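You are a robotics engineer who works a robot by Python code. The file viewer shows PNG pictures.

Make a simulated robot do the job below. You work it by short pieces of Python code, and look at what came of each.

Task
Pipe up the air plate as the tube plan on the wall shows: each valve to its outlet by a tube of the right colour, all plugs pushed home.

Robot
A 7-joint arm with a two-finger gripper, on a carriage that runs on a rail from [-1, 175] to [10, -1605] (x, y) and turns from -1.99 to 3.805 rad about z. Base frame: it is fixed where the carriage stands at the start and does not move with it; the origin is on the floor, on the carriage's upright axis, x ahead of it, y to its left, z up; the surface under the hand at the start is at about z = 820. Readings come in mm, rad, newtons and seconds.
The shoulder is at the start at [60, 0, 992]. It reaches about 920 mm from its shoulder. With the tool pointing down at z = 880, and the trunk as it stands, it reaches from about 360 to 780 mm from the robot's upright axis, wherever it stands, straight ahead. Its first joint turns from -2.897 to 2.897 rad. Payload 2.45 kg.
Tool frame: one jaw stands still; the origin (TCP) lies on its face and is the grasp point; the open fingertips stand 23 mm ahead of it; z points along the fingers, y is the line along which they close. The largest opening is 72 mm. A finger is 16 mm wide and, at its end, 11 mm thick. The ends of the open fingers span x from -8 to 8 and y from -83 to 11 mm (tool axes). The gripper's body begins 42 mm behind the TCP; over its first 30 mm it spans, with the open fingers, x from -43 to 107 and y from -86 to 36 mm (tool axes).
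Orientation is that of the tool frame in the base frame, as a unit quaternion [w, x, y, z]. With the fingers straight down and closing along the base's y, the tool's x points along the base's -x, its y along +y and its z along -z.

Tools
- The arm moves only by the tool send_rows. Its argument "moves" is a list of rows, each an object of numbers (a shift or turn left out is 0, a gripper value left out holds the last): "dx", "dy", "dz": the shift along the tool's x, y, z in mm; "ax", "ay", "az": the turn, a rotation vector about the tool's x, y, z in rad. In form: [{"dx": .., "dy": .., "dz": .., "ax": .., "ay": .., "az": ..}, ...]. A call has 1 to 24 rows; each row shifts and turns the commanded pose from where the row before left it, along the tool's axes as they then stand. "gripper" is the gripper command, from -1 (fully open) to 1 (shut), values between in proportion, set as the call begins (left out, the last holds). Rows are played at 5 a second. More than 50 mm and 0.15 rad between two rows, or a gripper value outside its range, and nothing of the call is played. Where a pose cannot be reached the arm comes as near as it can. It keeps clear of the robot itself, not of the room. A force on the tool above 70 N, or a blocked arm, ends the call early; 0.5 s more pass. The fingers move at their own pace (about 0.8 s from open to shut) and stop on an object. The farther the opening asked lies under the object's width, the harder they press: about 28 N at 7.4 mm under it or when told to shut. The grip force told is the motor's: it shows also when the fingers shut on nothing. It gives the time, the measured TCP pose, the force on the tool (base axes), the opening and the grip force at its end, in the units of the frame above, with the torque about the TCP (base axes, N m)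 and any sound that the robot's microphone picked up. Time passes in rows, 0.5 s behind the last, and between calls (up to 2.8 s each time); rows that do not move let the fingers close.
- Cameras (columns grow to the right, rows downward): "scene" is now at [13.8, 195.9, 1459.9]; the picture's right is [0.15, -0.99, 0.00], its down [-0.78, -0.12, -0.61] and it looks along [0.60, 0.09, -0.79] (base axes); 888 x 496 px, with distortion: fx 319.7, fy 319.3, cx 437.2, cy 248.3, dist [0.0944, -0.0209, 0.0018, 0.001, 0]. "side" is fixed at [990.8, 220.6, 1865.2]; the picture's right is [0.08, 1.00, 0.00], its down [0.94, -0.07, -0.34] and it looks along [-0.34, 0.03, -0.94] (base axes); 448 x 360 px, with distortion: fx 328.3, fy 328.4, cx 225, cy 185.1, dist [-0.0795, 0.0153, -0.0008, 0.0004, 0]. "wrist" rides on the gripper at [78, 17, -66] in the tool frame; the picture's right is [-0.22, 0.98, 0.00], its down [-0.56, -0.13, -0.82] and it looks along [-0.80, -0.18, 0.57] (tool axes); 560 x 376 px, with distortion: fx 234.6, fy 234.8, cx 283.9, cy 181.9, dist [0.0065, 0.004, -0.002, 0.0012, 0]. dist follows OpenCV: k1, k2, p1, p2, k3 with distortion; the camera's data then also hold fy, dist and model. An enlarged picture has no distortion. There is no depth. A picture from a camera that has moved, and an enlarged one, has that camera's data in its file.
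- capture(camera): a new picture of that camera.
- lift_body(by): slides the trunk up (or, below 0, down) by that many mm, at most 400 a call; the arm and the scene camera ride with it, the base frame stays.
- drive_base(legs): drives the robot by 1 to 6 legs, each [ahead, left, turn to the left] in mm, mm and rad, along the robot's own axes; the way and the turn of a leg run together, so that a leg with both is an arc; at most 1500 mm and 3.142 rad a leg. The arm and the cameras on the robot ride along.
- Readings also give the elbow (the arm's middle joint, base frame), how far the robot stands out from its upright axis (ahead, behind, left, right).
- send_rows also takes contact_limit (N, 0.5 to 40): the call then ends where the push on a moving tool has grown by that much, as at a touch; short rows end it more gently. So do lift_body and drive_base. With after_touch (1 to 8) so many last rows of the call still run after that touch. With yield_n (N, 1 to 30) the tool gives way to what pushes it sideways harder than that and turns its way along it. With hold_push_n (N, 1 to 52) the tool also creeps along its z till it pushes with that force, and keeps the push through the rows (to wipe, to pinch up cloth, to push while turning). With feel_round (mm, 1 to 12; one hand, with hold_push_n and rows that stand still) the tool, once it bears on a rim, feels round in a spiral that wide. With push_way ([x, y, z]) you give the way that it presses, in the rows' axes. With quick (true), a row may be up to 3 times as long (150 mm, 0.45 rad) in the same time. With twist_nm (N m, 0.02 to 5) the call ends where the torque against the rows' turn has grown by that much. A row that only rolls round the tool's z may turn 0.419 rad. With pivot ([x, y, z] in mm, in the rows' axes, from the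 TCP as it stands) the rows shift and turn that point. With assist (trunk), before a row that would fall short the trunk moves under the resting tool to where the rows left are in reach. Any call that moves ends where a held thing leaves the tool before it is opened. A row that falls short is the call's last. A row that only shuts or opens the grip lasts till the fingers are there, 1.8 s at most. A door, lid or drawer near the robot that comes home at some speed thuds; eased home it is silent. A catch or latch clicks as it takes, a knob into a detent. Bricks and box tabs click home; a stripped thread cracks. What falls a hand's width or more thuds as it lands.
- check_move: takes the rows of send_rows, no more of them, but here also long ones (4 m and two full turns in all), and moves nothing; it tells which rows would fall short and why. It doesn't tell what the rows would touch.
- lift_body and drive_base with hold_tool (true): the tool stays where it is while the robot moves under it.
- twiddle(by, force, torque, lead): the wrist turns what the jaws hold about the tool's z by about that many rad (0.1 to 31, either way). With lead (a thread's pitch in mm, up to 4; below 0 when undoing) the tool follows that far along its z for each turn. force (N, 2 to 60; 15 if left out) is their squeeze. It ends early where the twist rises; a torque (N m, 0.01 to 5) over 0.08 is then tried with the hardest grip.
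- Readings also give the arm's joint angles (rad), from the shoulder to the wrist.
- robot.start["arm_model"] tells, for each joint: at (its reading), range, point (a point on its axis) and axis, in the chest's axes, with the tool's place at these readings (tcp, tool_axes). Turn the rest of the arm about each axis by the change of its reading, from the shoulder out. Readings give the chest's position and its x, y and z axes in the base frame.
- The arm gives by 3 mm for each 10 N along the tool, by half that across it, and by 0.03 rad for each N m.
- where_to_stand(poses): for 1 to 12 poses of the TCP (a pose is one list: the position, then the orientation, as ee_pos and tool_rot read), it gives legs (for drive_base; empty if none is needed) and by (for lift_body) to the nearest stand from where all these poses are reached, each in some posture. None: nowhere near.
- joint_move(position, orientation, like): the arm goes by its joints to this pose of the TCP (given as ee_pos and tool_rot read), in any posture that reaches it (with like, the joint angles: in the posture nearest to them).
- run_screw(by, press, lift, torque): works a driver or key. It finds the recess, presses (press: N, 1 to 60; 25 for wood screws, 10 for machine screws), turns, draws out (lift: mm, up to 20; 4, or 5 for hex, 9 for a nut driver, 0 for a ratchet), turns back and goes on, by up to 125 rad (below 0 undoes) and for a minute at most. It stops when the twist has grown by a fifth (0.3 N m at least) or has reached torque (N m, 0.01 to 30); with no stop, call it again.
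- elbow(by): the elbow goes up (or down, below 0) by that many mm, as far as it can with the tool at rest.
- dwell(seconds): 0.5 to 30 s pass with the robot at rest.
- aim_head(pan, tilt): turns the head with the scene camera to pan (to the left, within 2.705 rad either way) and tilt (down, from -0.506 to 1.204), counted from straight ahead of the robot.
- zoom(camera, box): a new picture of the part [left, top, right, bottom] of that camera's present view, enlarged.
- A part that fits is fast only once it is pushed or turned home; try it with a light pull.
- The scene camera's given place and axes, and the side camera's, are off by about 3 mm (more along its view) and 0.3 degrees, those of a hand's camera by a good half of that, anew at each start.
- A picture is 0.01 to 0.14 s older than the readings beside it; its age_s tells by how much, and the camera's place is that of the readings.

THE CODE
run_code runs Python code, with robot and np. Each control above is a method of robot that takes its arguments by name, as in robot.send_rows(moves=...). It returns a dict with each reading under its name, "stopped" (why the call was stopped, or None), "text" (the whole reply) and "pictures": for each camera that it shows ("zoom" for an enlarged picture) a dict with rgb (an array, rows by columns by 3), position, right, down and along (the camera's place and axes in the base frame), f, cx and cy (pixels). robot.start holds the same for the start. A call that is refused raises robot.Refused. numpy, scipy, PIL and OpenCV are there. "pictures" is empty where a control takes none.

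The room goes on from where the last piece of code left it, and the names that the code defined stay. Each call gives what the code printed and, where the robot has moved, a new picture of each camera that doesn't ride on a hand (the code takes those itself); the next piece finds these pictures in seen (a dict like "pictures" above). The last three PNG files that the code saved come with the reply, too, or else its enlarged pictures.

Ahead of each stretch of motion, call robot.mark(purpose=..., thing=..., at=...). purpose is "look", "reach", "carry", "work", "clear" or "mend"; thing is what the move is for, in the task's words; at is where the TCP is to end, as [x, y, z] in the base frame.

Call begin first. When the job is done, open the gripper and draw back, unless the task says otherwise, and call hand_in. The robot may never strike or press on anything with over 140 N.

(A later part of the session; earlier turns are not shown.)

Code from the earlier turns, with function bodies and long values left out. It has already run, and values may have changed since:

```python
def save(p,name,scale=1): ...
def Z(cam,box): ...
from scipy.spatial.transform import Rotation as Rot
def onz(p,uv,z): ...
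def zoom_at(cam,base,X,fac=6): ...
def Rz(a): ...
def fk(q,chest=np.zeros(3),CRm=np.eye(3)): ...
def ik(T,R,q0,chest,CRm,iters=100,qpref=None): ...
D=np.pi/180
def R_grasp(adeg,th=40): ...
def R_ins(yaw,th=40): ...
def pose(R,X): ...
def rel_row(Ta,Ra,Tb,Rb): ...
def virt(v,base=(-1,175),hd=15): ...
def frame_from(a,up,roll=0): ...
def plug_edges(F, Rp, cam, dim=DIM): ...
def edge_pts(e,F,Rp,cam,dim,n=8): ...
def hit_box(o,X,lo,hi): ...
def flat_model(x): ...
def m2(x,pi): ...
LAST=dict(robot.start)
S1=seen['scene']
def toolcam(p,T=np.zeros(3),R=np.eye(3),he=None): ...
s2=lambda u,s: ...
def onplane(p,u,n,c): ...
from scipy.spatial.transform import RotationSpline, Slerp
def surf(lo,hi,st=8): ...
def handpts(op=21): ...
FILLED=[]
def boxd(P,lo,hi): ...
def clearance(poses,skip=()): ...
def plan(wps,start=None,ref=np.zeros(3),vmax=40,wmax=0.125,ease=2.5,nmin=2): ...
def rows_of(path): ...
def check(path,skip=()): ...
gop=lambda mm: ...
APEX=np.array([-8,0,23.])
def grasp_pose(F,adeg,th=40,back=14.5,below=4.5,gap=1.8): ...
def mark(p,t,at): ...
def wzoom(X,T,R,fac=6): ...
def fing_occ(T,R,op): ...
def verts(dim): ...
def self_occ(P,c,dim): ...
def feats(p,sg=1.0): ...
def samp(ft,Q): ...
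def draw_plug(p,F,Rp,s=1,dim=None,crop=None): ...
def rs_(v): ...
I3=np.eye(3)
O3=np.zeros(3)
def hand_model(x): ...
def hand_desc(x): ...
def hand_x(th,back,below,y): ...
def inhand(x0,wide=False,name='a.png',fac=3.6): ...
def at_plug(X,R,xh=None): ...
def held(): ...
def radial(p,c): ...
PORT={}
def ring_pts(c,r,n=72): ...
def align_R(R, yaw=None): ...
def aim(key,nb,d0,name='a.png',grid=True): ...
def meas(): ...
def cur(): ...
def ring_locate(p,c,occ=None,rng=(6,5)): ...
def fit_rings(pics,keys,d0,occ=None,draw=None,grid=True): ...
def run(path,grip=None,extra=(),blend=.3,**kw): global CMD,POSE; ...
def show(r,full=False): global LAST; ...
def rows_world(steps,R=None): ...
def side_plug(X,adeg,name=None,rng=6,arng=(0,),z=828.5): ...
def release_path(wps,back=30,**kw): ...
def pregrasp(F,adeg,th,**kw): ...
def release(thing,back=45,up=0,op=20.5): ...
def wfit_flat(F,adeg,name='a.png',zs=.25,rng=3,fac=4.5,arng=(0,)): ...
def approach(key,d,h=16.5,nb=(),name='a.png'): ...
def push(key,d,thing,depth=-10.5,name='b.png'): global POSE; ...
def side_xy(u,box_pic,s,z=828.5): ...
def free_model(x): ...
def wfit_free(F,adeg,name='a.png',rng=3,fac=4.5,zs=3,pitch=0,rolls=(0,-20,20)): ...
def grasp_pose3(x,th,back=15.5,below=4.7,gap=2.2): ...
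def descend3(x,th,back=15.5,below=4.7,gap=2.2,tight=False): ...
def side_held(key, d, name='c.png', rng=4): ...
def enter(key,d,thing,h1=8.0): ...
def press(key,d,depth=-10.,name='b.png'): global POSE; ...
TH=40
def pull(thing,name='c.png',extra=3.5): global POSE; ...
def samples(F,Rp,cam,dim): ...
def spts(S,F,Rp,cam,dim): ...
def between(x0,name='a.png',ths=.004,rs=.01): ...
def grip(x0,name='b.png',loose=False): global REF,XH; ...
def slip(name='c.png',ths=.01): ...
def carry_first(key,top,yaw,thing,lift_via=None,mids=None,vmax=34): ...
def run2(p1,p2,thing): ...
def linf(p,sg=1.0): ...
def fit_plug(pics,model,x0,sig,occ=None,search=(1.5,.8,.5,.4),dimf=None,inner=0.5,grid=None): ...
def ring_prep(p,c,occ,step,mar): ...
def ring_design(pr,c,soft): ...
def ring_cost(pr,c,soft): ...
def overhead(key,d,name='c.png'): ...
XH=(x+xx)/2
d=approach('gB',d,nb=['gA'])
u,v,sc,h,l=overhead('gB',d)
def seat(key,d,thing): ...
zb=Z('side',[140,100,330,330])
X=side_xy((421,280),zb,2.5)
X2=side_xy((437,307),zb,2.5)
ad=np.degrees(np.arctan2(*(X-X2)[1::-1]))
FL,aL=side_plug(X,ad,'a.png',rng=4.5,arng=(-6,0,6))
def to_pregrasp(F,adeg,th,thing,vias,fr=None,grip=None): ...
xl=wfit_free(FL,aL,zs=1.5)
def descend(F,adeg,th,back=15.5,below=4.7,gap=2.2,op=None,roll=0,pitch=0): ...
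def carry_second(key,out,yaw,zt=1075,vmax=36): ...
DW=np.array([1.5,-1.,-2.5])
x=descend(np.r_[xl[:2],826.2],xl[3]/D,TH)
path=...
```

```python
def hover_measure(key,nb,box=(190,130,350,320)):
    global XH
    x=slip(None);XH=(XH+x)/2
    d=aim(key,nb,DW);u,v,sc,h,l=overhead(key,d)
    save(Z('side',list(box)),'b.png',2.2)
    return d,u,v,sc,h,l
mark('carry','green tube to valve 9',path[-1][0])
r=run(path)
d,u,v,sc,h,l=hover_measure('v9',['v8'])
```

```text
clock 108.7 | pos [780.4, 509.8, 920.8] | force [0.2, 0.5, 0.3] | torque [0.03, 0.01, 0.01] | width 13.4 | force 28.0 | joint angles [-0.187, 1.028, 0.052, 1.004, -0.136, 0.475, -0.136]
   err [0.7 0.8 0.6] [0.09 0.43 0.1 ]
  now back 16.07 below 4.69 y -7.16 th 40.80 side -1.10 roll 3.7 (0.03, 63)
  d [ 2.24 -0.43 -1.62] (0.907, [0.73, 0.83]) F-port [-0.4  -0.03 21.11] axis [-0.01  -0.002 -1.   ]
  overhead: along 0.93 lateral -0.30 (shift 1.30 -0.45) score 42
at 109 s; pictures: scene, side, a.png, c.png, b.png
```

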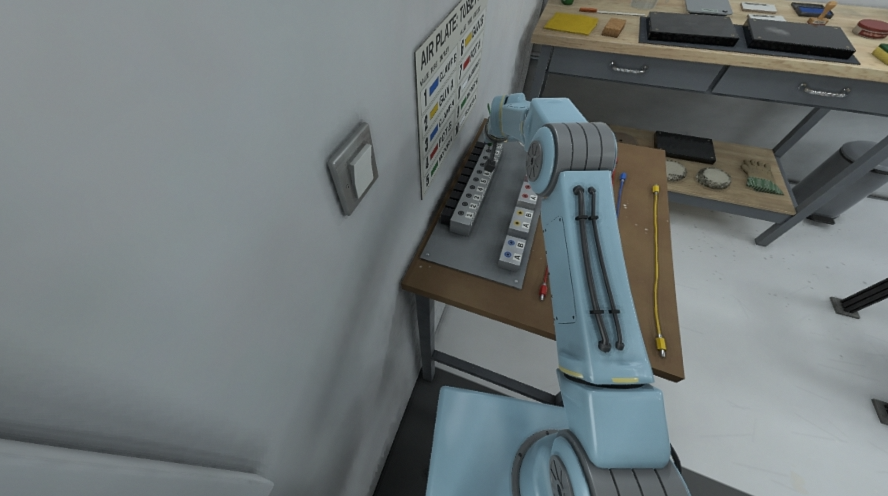

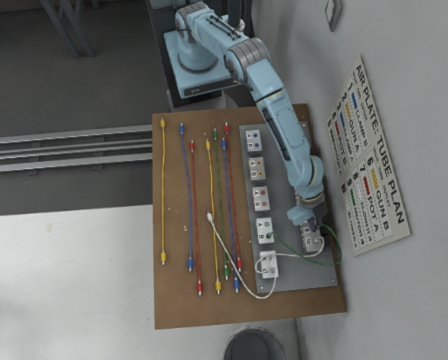

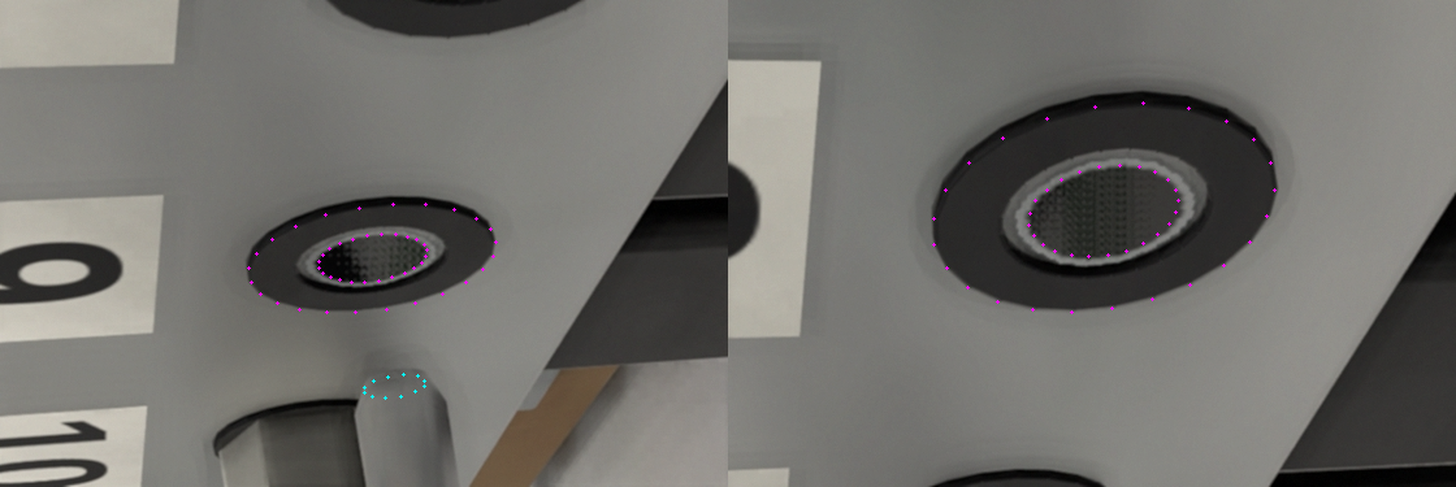

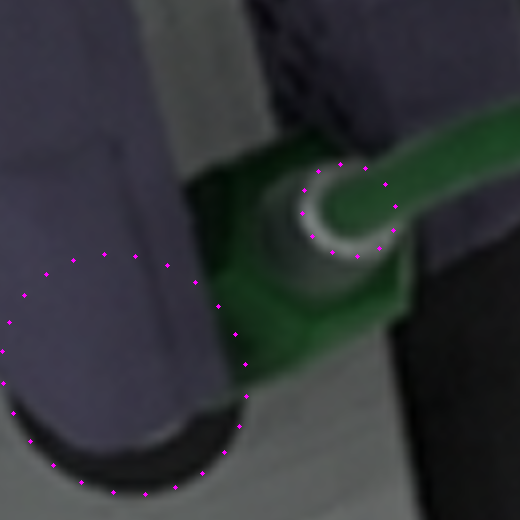

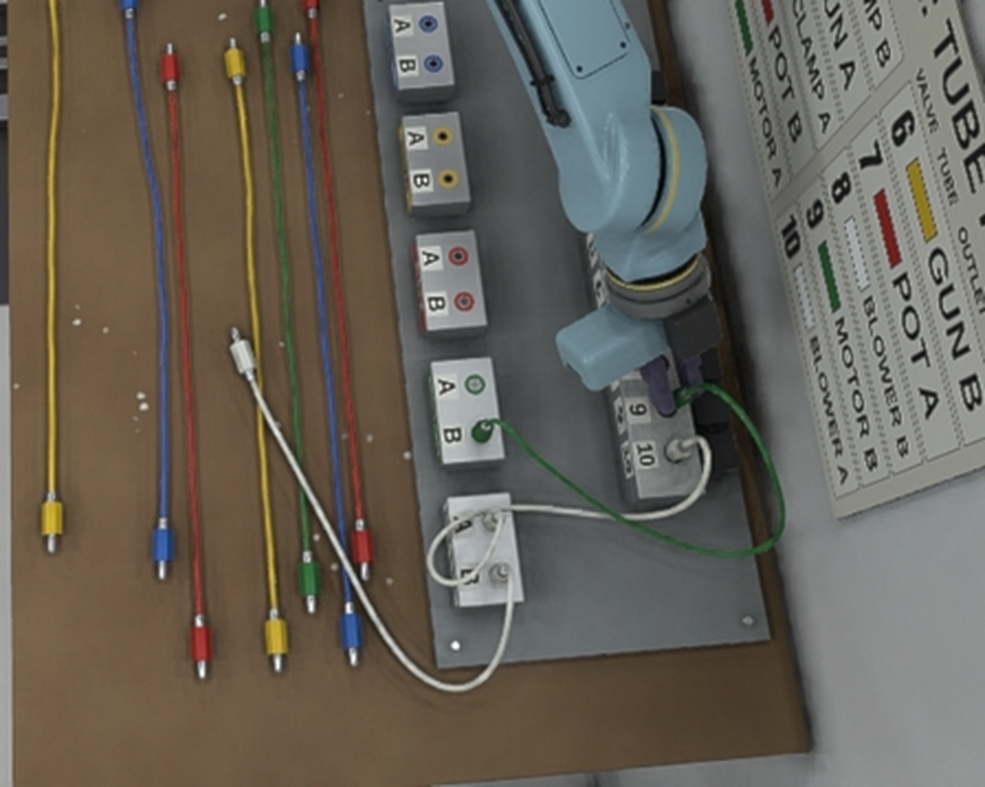

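```python
def refit_side0():
    global XH
    F,Rp=hand_model(XH);pz=wzoom(F-Rp[:,2]*9,O3,I3,3.4);x0=np.array(XH);x0[1]-=x0[4]*12;x0[4]=0
    x,q=fit_plug([pz],hand_model,x0,[.6,.4,.6,.005,.001,.1],occ=fing_occ(O3,I3,LAST['gripper_width']),search=(.8,.5,.4));print('  side0',hand_desc(x),q);return x
XH=refit_side0();u,v,sc,h,l=overhead('v9',d,None)
ok=seat('v9',d-h*u*.65,'green tube plug into valve 9')
zb=Z('side',[140,100,330,330])
X=side_xy((457,440),zb,2.5);X2=side_xy((470,468),zb,2.5);ad=np.degrees(np.arctan2(*(X-X2)[1::-1]))
FL,aL=side_plug(X,ad,'a.png',rng=4.5,arng=(-6,0,6))
```

```text
side0 back 15.91 below 4.80 y -7.31 th 40.74 side -0.04 roll 4.3 (0.082, 63)
  overhead: along 0.79 lateral 0.42 (shift 0.85 0.15) score 44
clock 110.0 | pos [779.9, 509.6, 908.4] | force [0.5, 0.5, 2.3] | torque [0.02, -0.08, -0.03] | width 13.4 | force 28.2 | joint angles [-0.187, 1.044, 0.052, 1.011, -0.131, 0.447, -0.129]
   err [0.3 0.8 1.1] [ 0.16 -0.23  0.04]
clock 111.3 | pos [780.2, 508.7, 897.7] | force [0.8, 2.2, 15.6] | torque [0.05, -0.33, 0.02] | width 13.4 | force 27.7 | joint angles [-0.185, 1.052, 0.056, 1.035, -0.12, 0.389, -0.117]
    None ['heard: snap']
   err [0.7 0.  8.5] [ 0.17 -0.97  0.1 ]
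clock 112.4 | pos [781.1, 510.3, 898.9] | force [0.1, -0.6, -7.3] | torque [0.0, 0.1, -0.01] | width 13.4 | force 27.7 | joint angles [-0.187, 1.054, 0.052, 1.009, -0.129, 0.445, -0.129]
    None ['mean force: [0.7, -0.01, -6.66]']
HOLDS
  side plug [709.  189.1 828.5] -164.1 (0.068, 112)
at 112 s; pictures: scene, side, b.png, a.png
```

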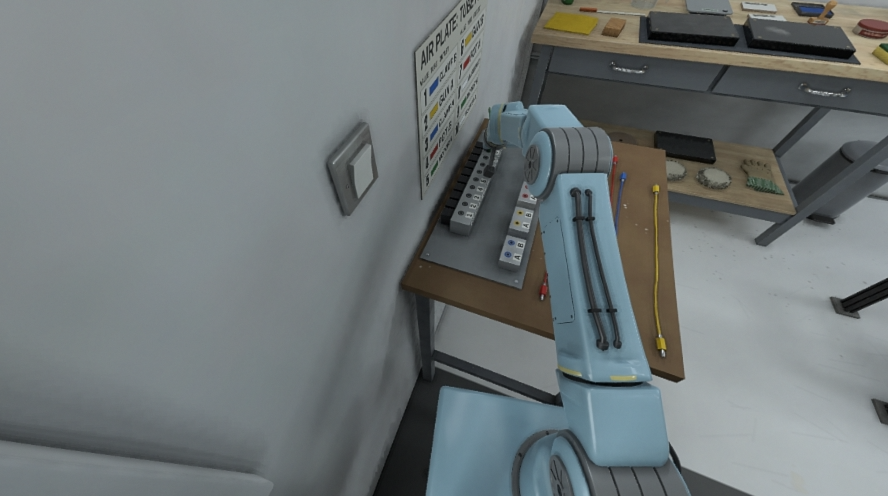

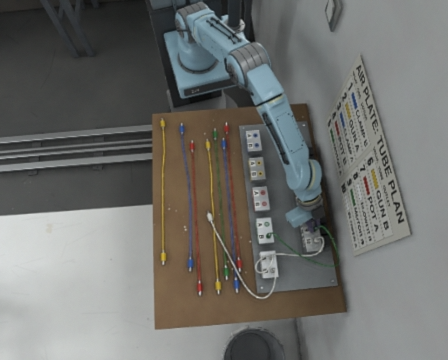

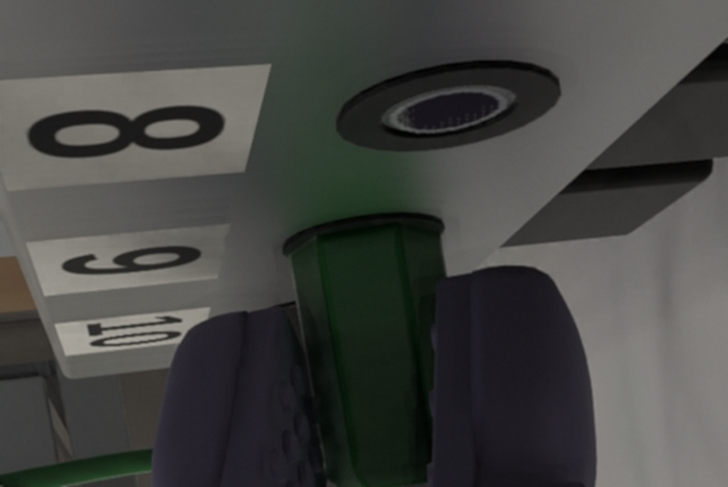

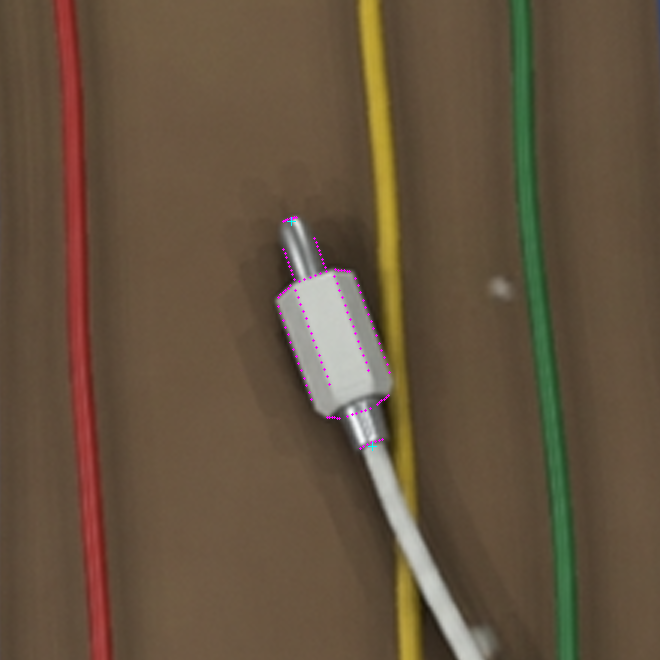

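```python
r=release('green tube in valve 9')
TH1=78
Tg,Rg,a=grasp_pose(FL,aL,TH1,back=18,below=2.2,gap=2.2);Tp=Tg-a*8+[0,0,28]
T,R=cur();Rm=Slerp([0,1],Rot.from_matrix(np.array([R,Rg])))
path=plan([(np.array([690,440,1000.]),Rm(.15).as_matrix()),(np.array([700,260,955.]),Rm(.75).as_matrix()),(Tp,Rg)],ref=np.array([0,-7,20.]),ease=2);path.append(path[-1])
check(path);mark('reach','first white tube, loose plug',Tg);r=run(path)
FL,aL=wfit_flat(FL,aL)
save(Z('side',[190,130,350,320]),'b.png',2.2)
```

```text
clock 114.9 | pos [752.4, 500.0, 937.1] | force [0.4, -0.4, -0.2] | torque [-0.03, -0.04, -0.01] | width 20.4 | force 0.0 | joint angles [-0.187, 0.922, 0.052, 1.178, -0.117, 0.393, -0.108]
   err [-0.   2.1  0. ] [0. 0. 0.]
rows 14 clear {'fing': (32.3, 'table'), 'fing_p': (21.7, 'v9'), 'body': (68.6, 'wall'), 'body_p': (82.8, 'v9'), 'cam': (50.9, 'manif'), 'cam_p': (142.0, 'v9')} | every row is in reach
clock 118.0 | pos [730.1, 206.2, 876.1] | force [0.0, 0.3, -0.4] | torque [0.01, 0.04, 0.0] | width 20.4 | force 0.1 | joint angles [0.145, 1.171, -0.061, 0.707, -0.545, 1.775, -0.801]
   err [ 0.8  1.5 -0.4] [0.05 0.18 0.14]
  wrist plug [710.1 189.7 826.8] -163.8 (0.023, 115)  free z [710.  189.7 827.1] (0.021, 116)
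at 118 s; pictures: scene, side, a.png, b.png
```

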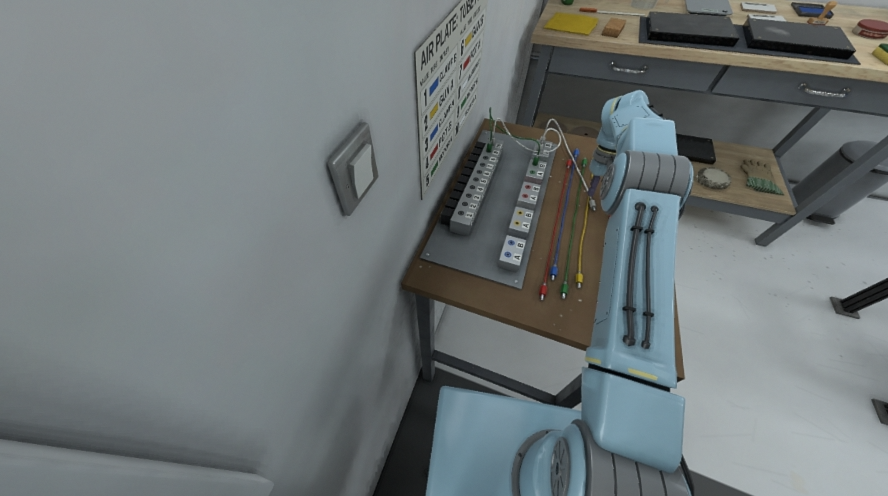

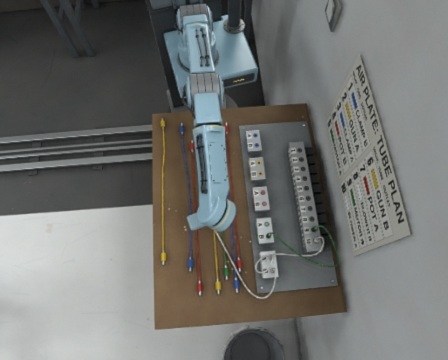

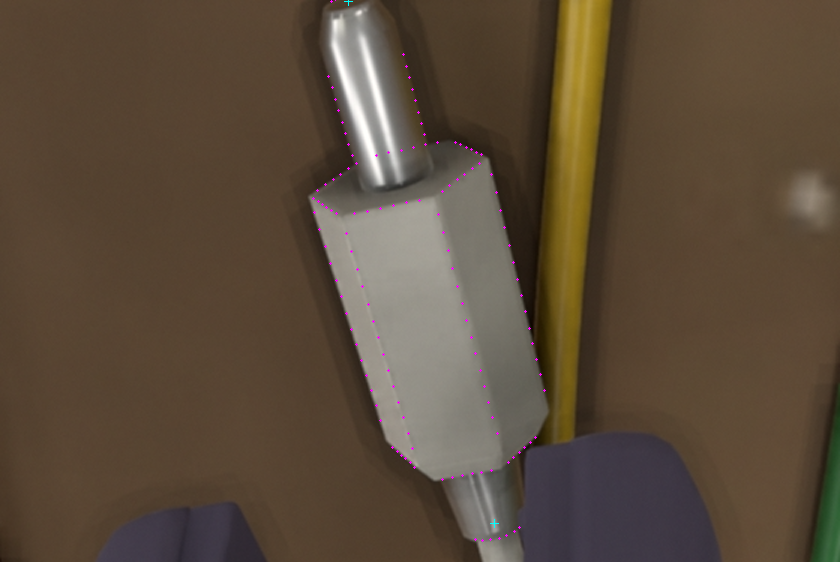

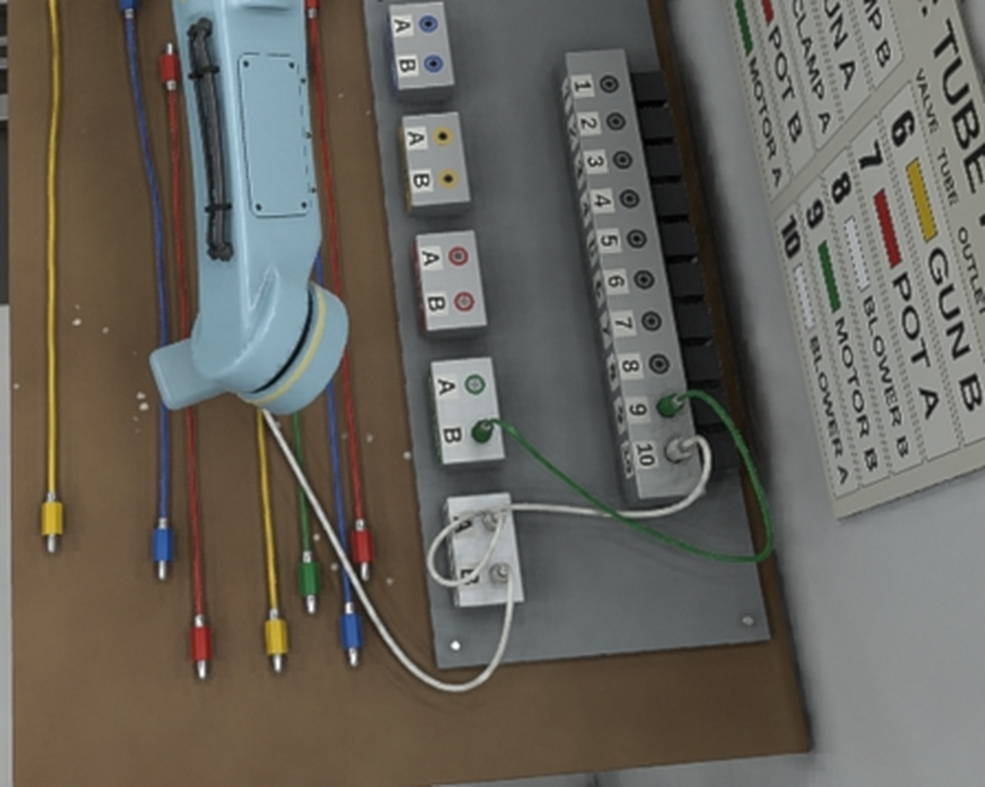

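```python
x=descend(FL,aL,TH1,back=18,below=2.3)
grip(x)
T,R=cur();F0,_=held()
Rn=Rz((202-aL%360)*D)@R;Fn=np.array([603,170,F0[2]])
path=plan([at_plug(F0+[-12,-3,7],R),at_plug(Fn+[14,2,7],Rn),at_plug(Fn,Rn)],ref=hand_model(XH)[0],vmax=20,ease=2);check(path)
mark('carry','first white tube, loose plug drawn into reach',path[-1][0])
r=run(path)
save(Z('side',[190,130,350,320]),'c.png',2.2)
```

```text
clock 120.0 | pos [722.4, 201.5, 848.2] | force [-0.7, -0.4, 0.5] | torque [0.0, 0.04, 0.01] | width 20.4 | force 0.1 | joint angles [0.15, 1.168, -0.047, 0.801, -0.503, 1.653, -0.745]
   err [ 0.7 -1.7 -0.5] [ 0.05  0.18 -0.14]
  between back 15.70 below -1.82 y -10.21 th 77.64 side -0.40 roll 1.9 (0.07, 88)
clock 120.5 | pos [722.3, 201.5, 848.4] | force [0.5, -0.8, 0.3] | torque [-0.01, -0.01, -0.02] | width 13.5 | force 27.6 | joint angles [0.147, 1.164, -0.052, 0.808, -0.504, 1.646, -0.737]
    None ['mean force: [-0.01, -0.3, 0.53]']
  gripped back 17.84 below 1.25 y -7.38 th 77.41 side 0.72 roll 0.9 (0.021, 80)
rows 8 clear {'fing': (4.4, 'table'), 'fing_p': (158.7, 'gB'), 'body': (61.5, 'table'), 'body_p': (134.5, 'gB'), 'cam': (100.1, 'table'), 'cam_p': (204.9, 'gB')} | every row is in reach
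clock 122.5 | pos [615.0, 181.2, 848.8] | force [-0.4, -0.4, 0.2] | torque [0.01, -0.02, 0.0] | width 13.5 | force 27.8 | joint angles [0.178, 0.862, -0.016, 1.485, -0.394, 1.157, -0.632]
   err [ 0.8 -1.   0.2] [-0.34 -0.42  0.1 ]
at 123 s; pictures: scene, side, a.png, b.png, c.png
```

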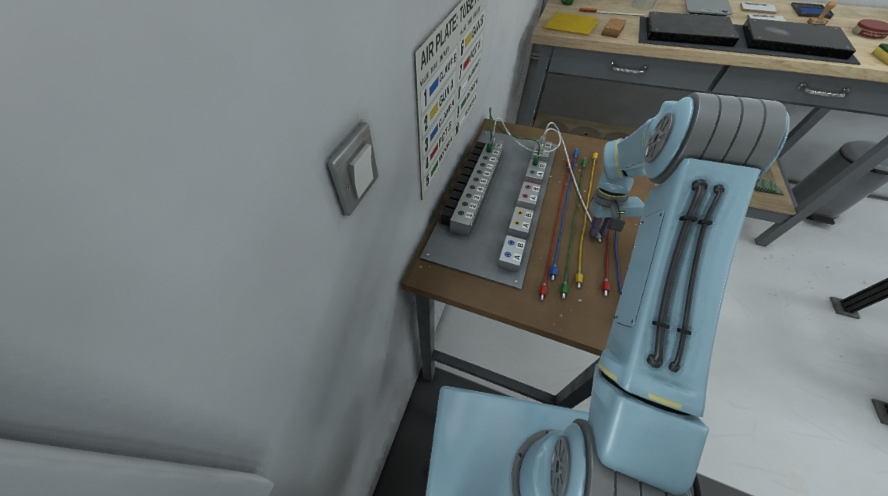

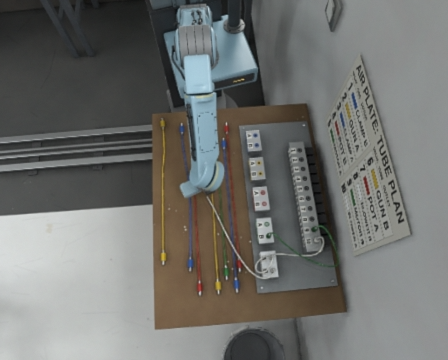

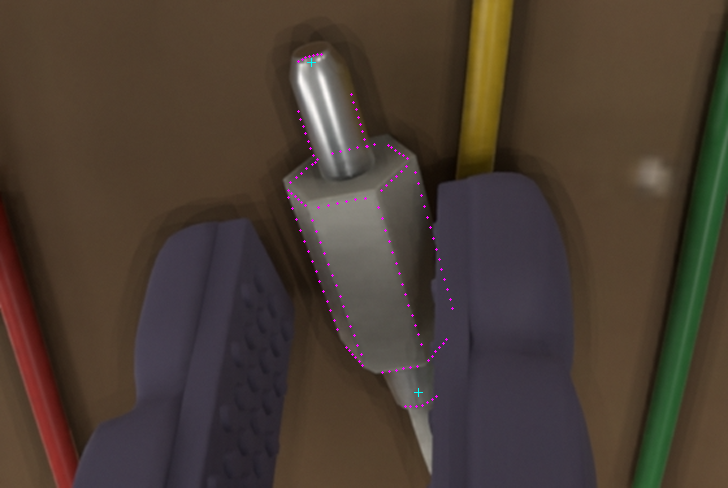

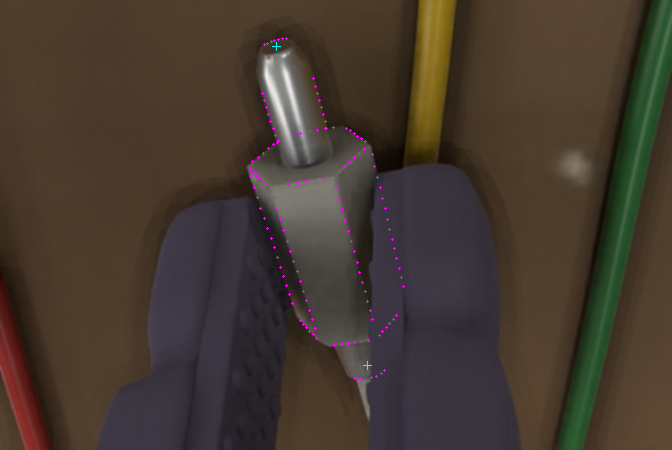

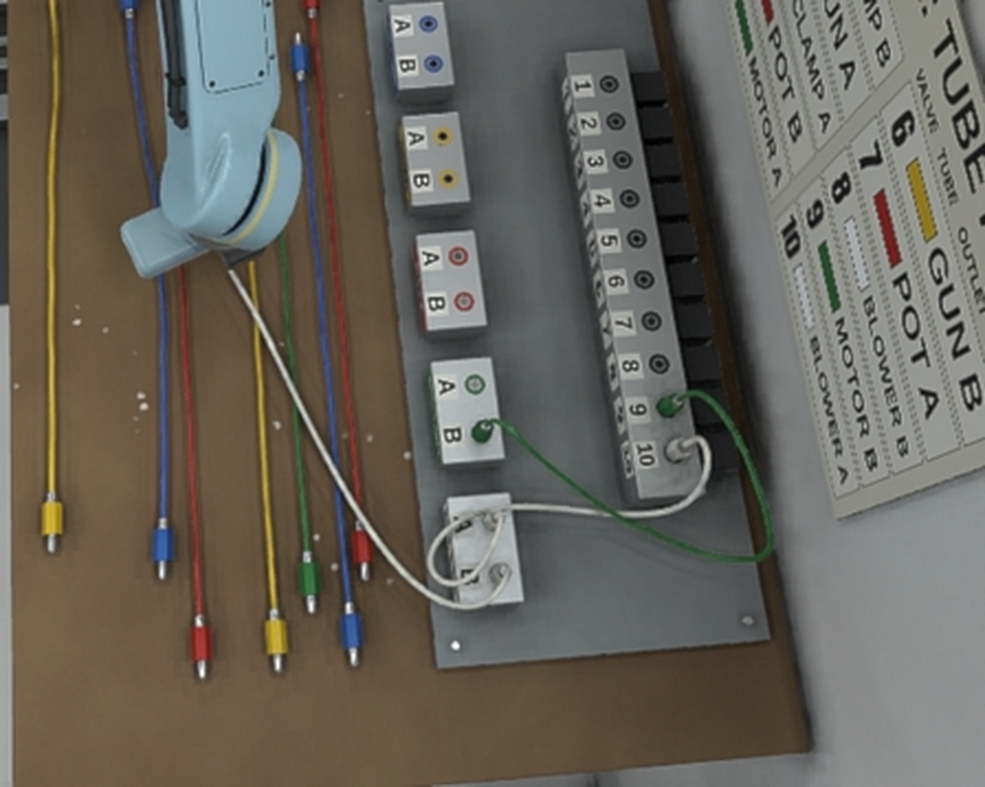

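```python
F0,a0=held();aL=np.degrees(np.arctan2(a0[1],a0[0]));FL=np.r_[F0[:2],826.5];TH=47
T,R=cur();Tg,Rg,a=grasp_pose(FL,aL,TH,back=16.5,below=3.6,gap=2.4)
p=plan([(Tg,Rg)],start=(T+R[:,1]*2.2,R),ref=APEX,wmax=.1,ease=1.5);path=[(T,R),(T,R)]+p+[p[-1]]
check(path)
mark('reach','first white tube, loose plug',Tg)
r=run(path,grip=gop(20.5))
x=between(hand_x(TH,16.5,3.6,-9.9),rs=.1)
```

```text
rows 10 clear {'fing': (2.9, 'table'), 'fing_p': (210.1, 'gB'), 'body': (27.3, 'table'), 'body_p': (110.5, 'gB'), 'cam': (99.6, 'table'), 'cam_p': (241.5, 'gB')} | every row is in reach
clock 124.9 | pos [624.1, 188.3, 844.0] | force [0.3, -0.1, -0.5] | torque [0.02, 0.01, 0.03] | width 20.4 | force 0.1 | joint angles [0.075, 1.169, -0.148, 0.963, -0.84, 2.142, -1.068]
   err [-0.3  0.  -1.2] [ 0.16  0.14 -0.01]
  between back 13.16 below 4.10 y -8.93 th 47.02 side 0.75 roll 0.5 (0.018, 93)
at 125 s; pictures: scene, side, a.png
```

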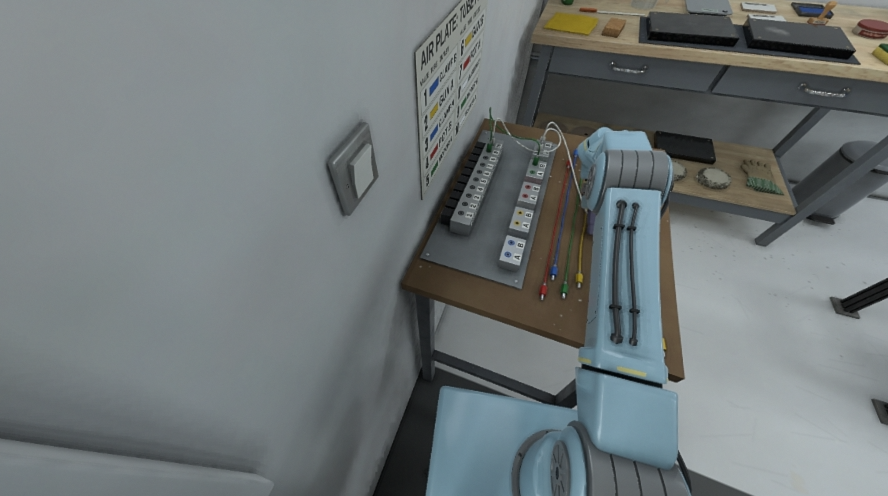

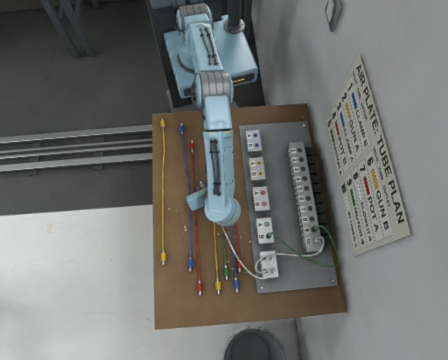

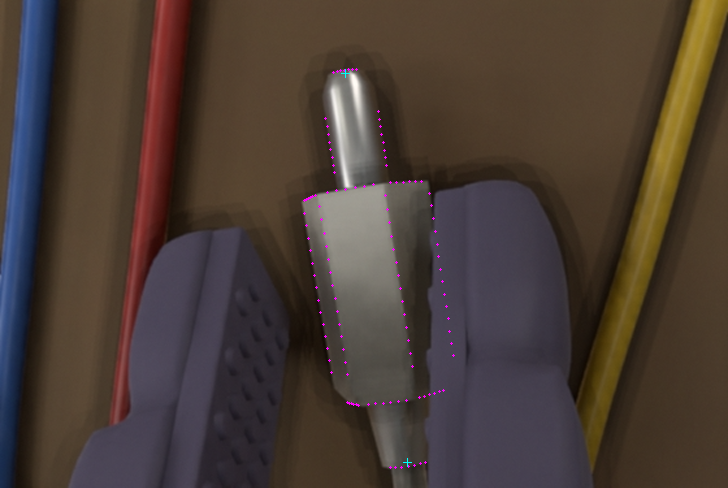

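```python
def adjust(x,back=16.,below=4.7):
    T,R=cur();F,Rp=hand_model(x);a=Rp[:,2];up=np.array([np.cos(x[3]),0,-np.sin(x[3])]);dd=APEX-F
    mv=R@(-a*(back+dd@a)-up*(below+dd@up));path=[(T,R),(T+mv,R),(T+mv,R)]
    r=run(path,contact_limit=5,blend=0);x2=np.array(x);x2[:3]-=R.T@mv
    return between(x2,rs=.05)
x=adjust(x,back=16.8,below=4.8)
grip(x)
F0,_=held();T,R=cur();Rw=align_R(R_ins(40,XH[3]/D));Rm=Slerp([0,1],Rot.from_matrix(np.array([R,Rw])));Pp=PORT['v8']+DW
wps=[at_plug(F0+[12,6,45],Rm(.1).as_matrix()),at_plug([705,275,1010],Rm(.65).as_matrix()),at_plug([790,420,1085],Rm(.97).as_matrix()),at_plug(Pp+[2,-8,110],Rw),at_plug(Pp+[0,0,22],Rw)]
path=plan(wps,ref=hand_model(XH)[0],vmax=36,wmax=.125,ease=2.5);path.append(path[-1]);check(path)
print('  final',clearance([at_plug(Pp+[0,0,-1],Rw)]))
```

```text
clock 125.5 | pos [628.0, 190.2, 844.2] | force [0.0, -0.4, 0.3] | torque [0.02, -0.01, 0.02] | width 20.4 | force 0.1 | joint angles [0.073, 1.182, -0.15, 0.937, -0.852, 2.164, -1.086]
   err [0.3 0.6 0.1] [ 0.03 -0.15 -0.01]
  between back 16.88 below 3.93 y -8.75 th 47.03 side 0.91 roll 0.5 (0.017, 95)
clock 126.3 | pos [627.9, 190.1, 844.2] | force [-0.2, 0.8, 0.0] | torque [-0.01, -0.01, -0.01] | width 13.4 | force 28.2 | joint angles [0.073, 1.18, -0.15, 0.937, -0.85, 2.164, -1.086]
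    None ['mean force: [-0.06, 0.12, -0.18]']
  gripped back 16.77 below 4.11 y -7.11 th 46.90 side 0.51 roll -0.3 (0.022, 80)
rows 24 clear {'fing': (1.7, 'table'), 'fing_p': (18.1, 'v9'), 'body': (26.3, 'table'), 'body_p': (66.4, 'gB'), 'cam': (25.8, 'manif'), 'cam_p': (140.7, 'v9')} | every row is in reach
  final {'fing': (1.5, 'manif'), 'fing_p': (14.1, 'v9'), 'body': (38.4, 'manif'), 'body_p': (58.5, 'gB'), 'cam': (10.7, 'manif'), 'cam_p': (140.7, 'v9')}
at 126 s; pictures: scene, side, a.png, b.png
```

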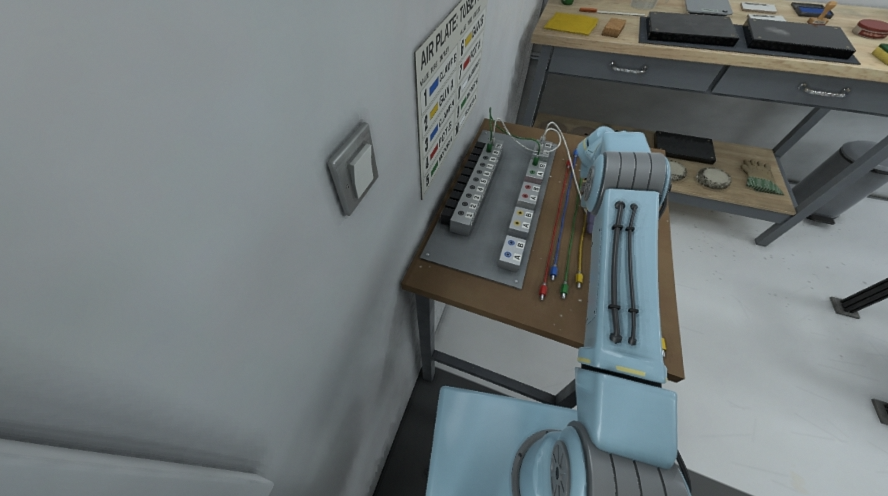

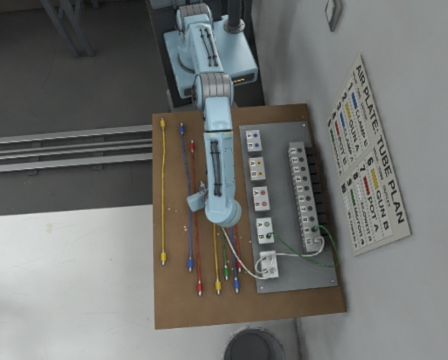

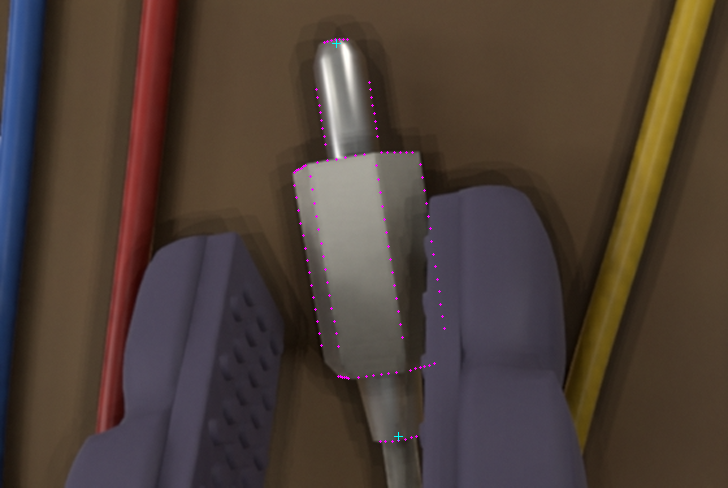

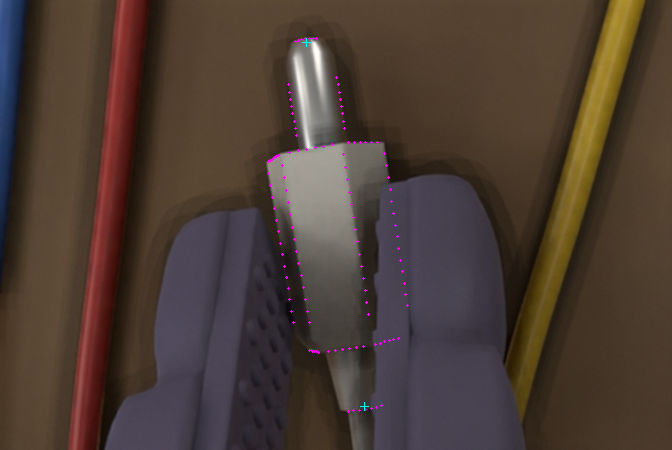

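```python
mark('carry','first white tube to valve 8',path[-1][0])
r=run(path)
d,u,v,sc,h,l=hover_measure('v8',['v7'])
```

```text
clock 128.5 | pos [674.9, 240.4, 999.5] | force [-0.2, -0.7, 0.9] | torque [0.03, 0.0, -0.02] | width 0.0 | force 22.2 | joint angles [0.152, 0.777, 0.045, 1.141, -0.428, 1.52, -0.894]
    stopped in row 9: the held thing left the tool; the commanded pose is now the measured one ['stopped in row 9: the held thing left the tool; the commanded pose is now the measured one']
   err [ -69.2 -262.3   80.9] [-24.71  41.95  -7.58]
  now back 16.45 below 4.09 y -7.15 th 46.94 side 0.59 roll -2.2 (0.089, 11)
  d [ 0.69  0.12 -1.64] (0.36, [0.9, 0.92]) F-port [ -91.17 -277.8    97.1 ] axis [-0.673 -0.334 -0.66 ]
  overhead: along -92.56 lateral 278.91 (shift -0.20 1.50) score 5
at 129 s; pictures: scene, side, a.png, c.png, b.png
```

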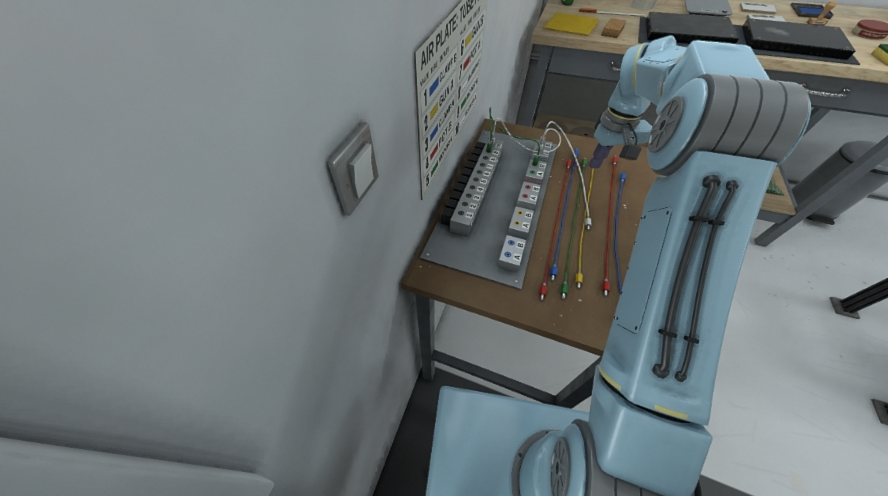

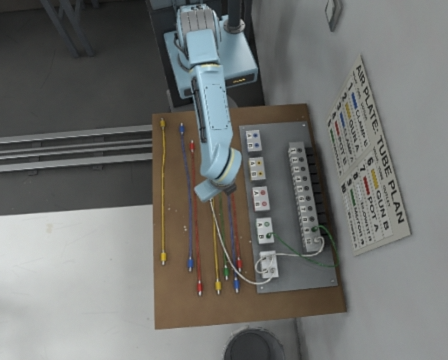

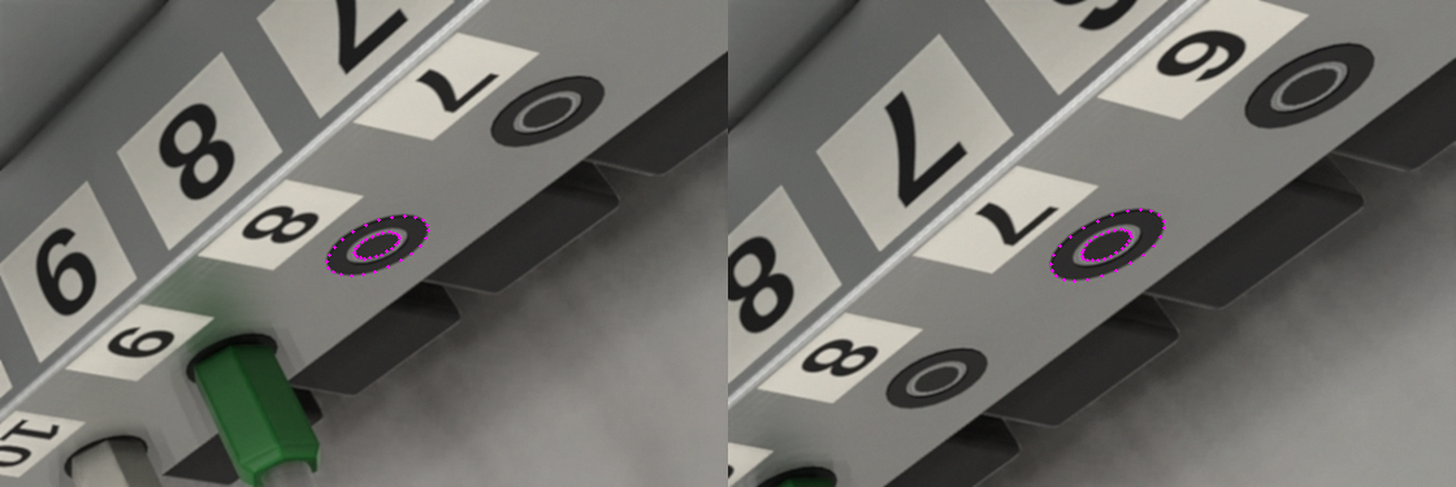

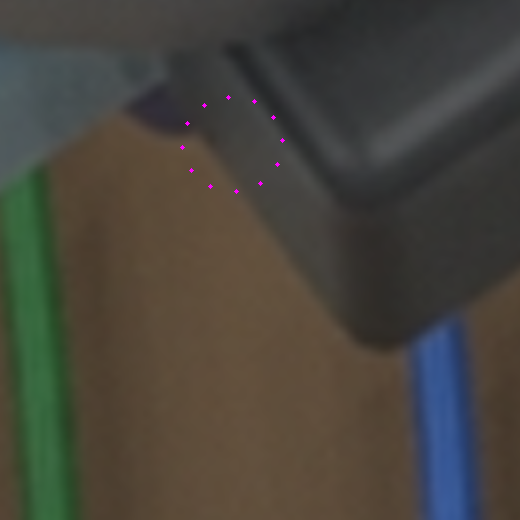

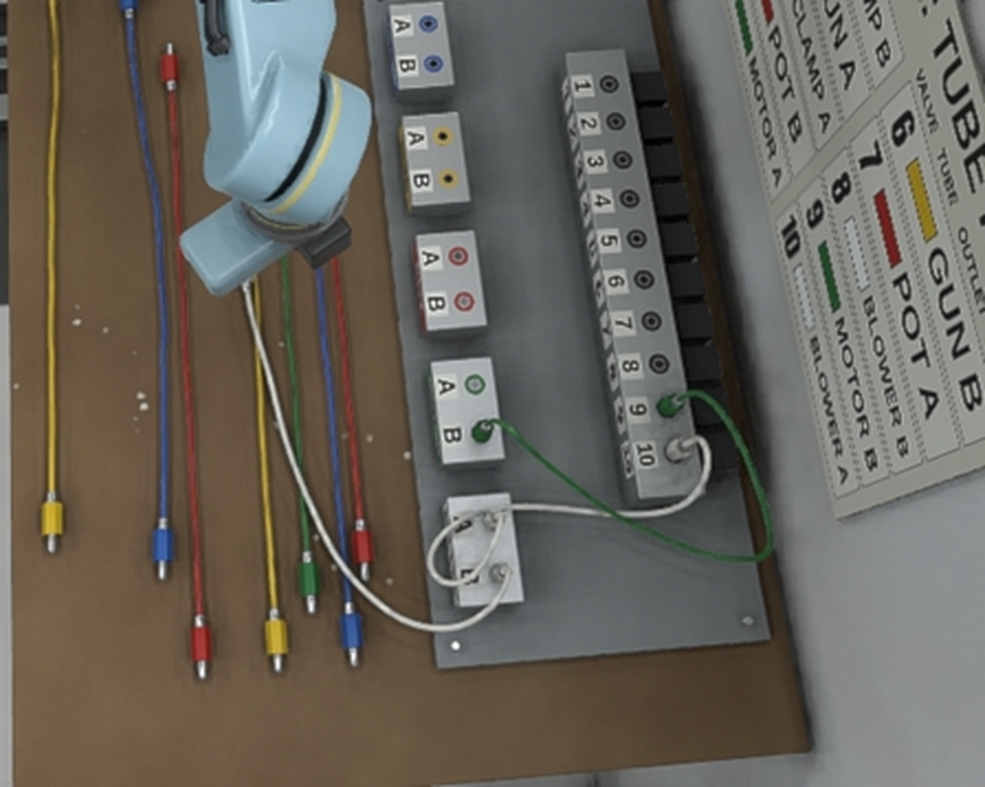

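```python
print(LAST['text'])
S=robot.capture(camera='scene')['pictures']['scene'];X=onz(S,(588.5,223),828);print(X)
save(zoom_at('scene',S1,X),'a.png',1.5)
T,R=cur();w=robot.capture(camera='wrist')['pictures']['wrist'];save(w,'b.png',1.5);save(wzoom(X,T,R,4),'c.png',1.5)
```

```text
clock: 128.5
ee_pos: [674.9, 240.4, 999.5]
tool_rot: [-0.022, -0.263, 0.964, 0.028]
wrist_force: [-0.2, -0.7, 0.9]
ft_torque: [0.03, 0.0, -0.02]
gripper_width: 0.0
finger_force: 22.2
joint angles: [0.152, 0.777, 0.045, 1.141, -0.428, 1.52, -0.894]
elbow: [368.9, 206.3, 1254.4]
joints allow a turn about the tool's z of: [5.411, -2.269]
trunk travel left (down, up): [-475.0, 115.0]
robot x, y, heading: [-4.0, 173.6, 0.207]
stands out: [746.0, 515.0, 233.0, 1972.0]
chest position: [-1.8, 171.9, 990.8]
chest axes: [[0.9788, 0.2047, 0.001], [-0.2047, 0.9788, -0.0001], [-0.001, -0.0001, 1.0]]
head pan, tilt: [0.152, 0.916]
stopped in row 9: the held thing left the tool; the commanded pose is now the measured one
[642.02896255 198.45973923 828.        ]
at 129 s; pictures: a.png, b.png, c.png
```

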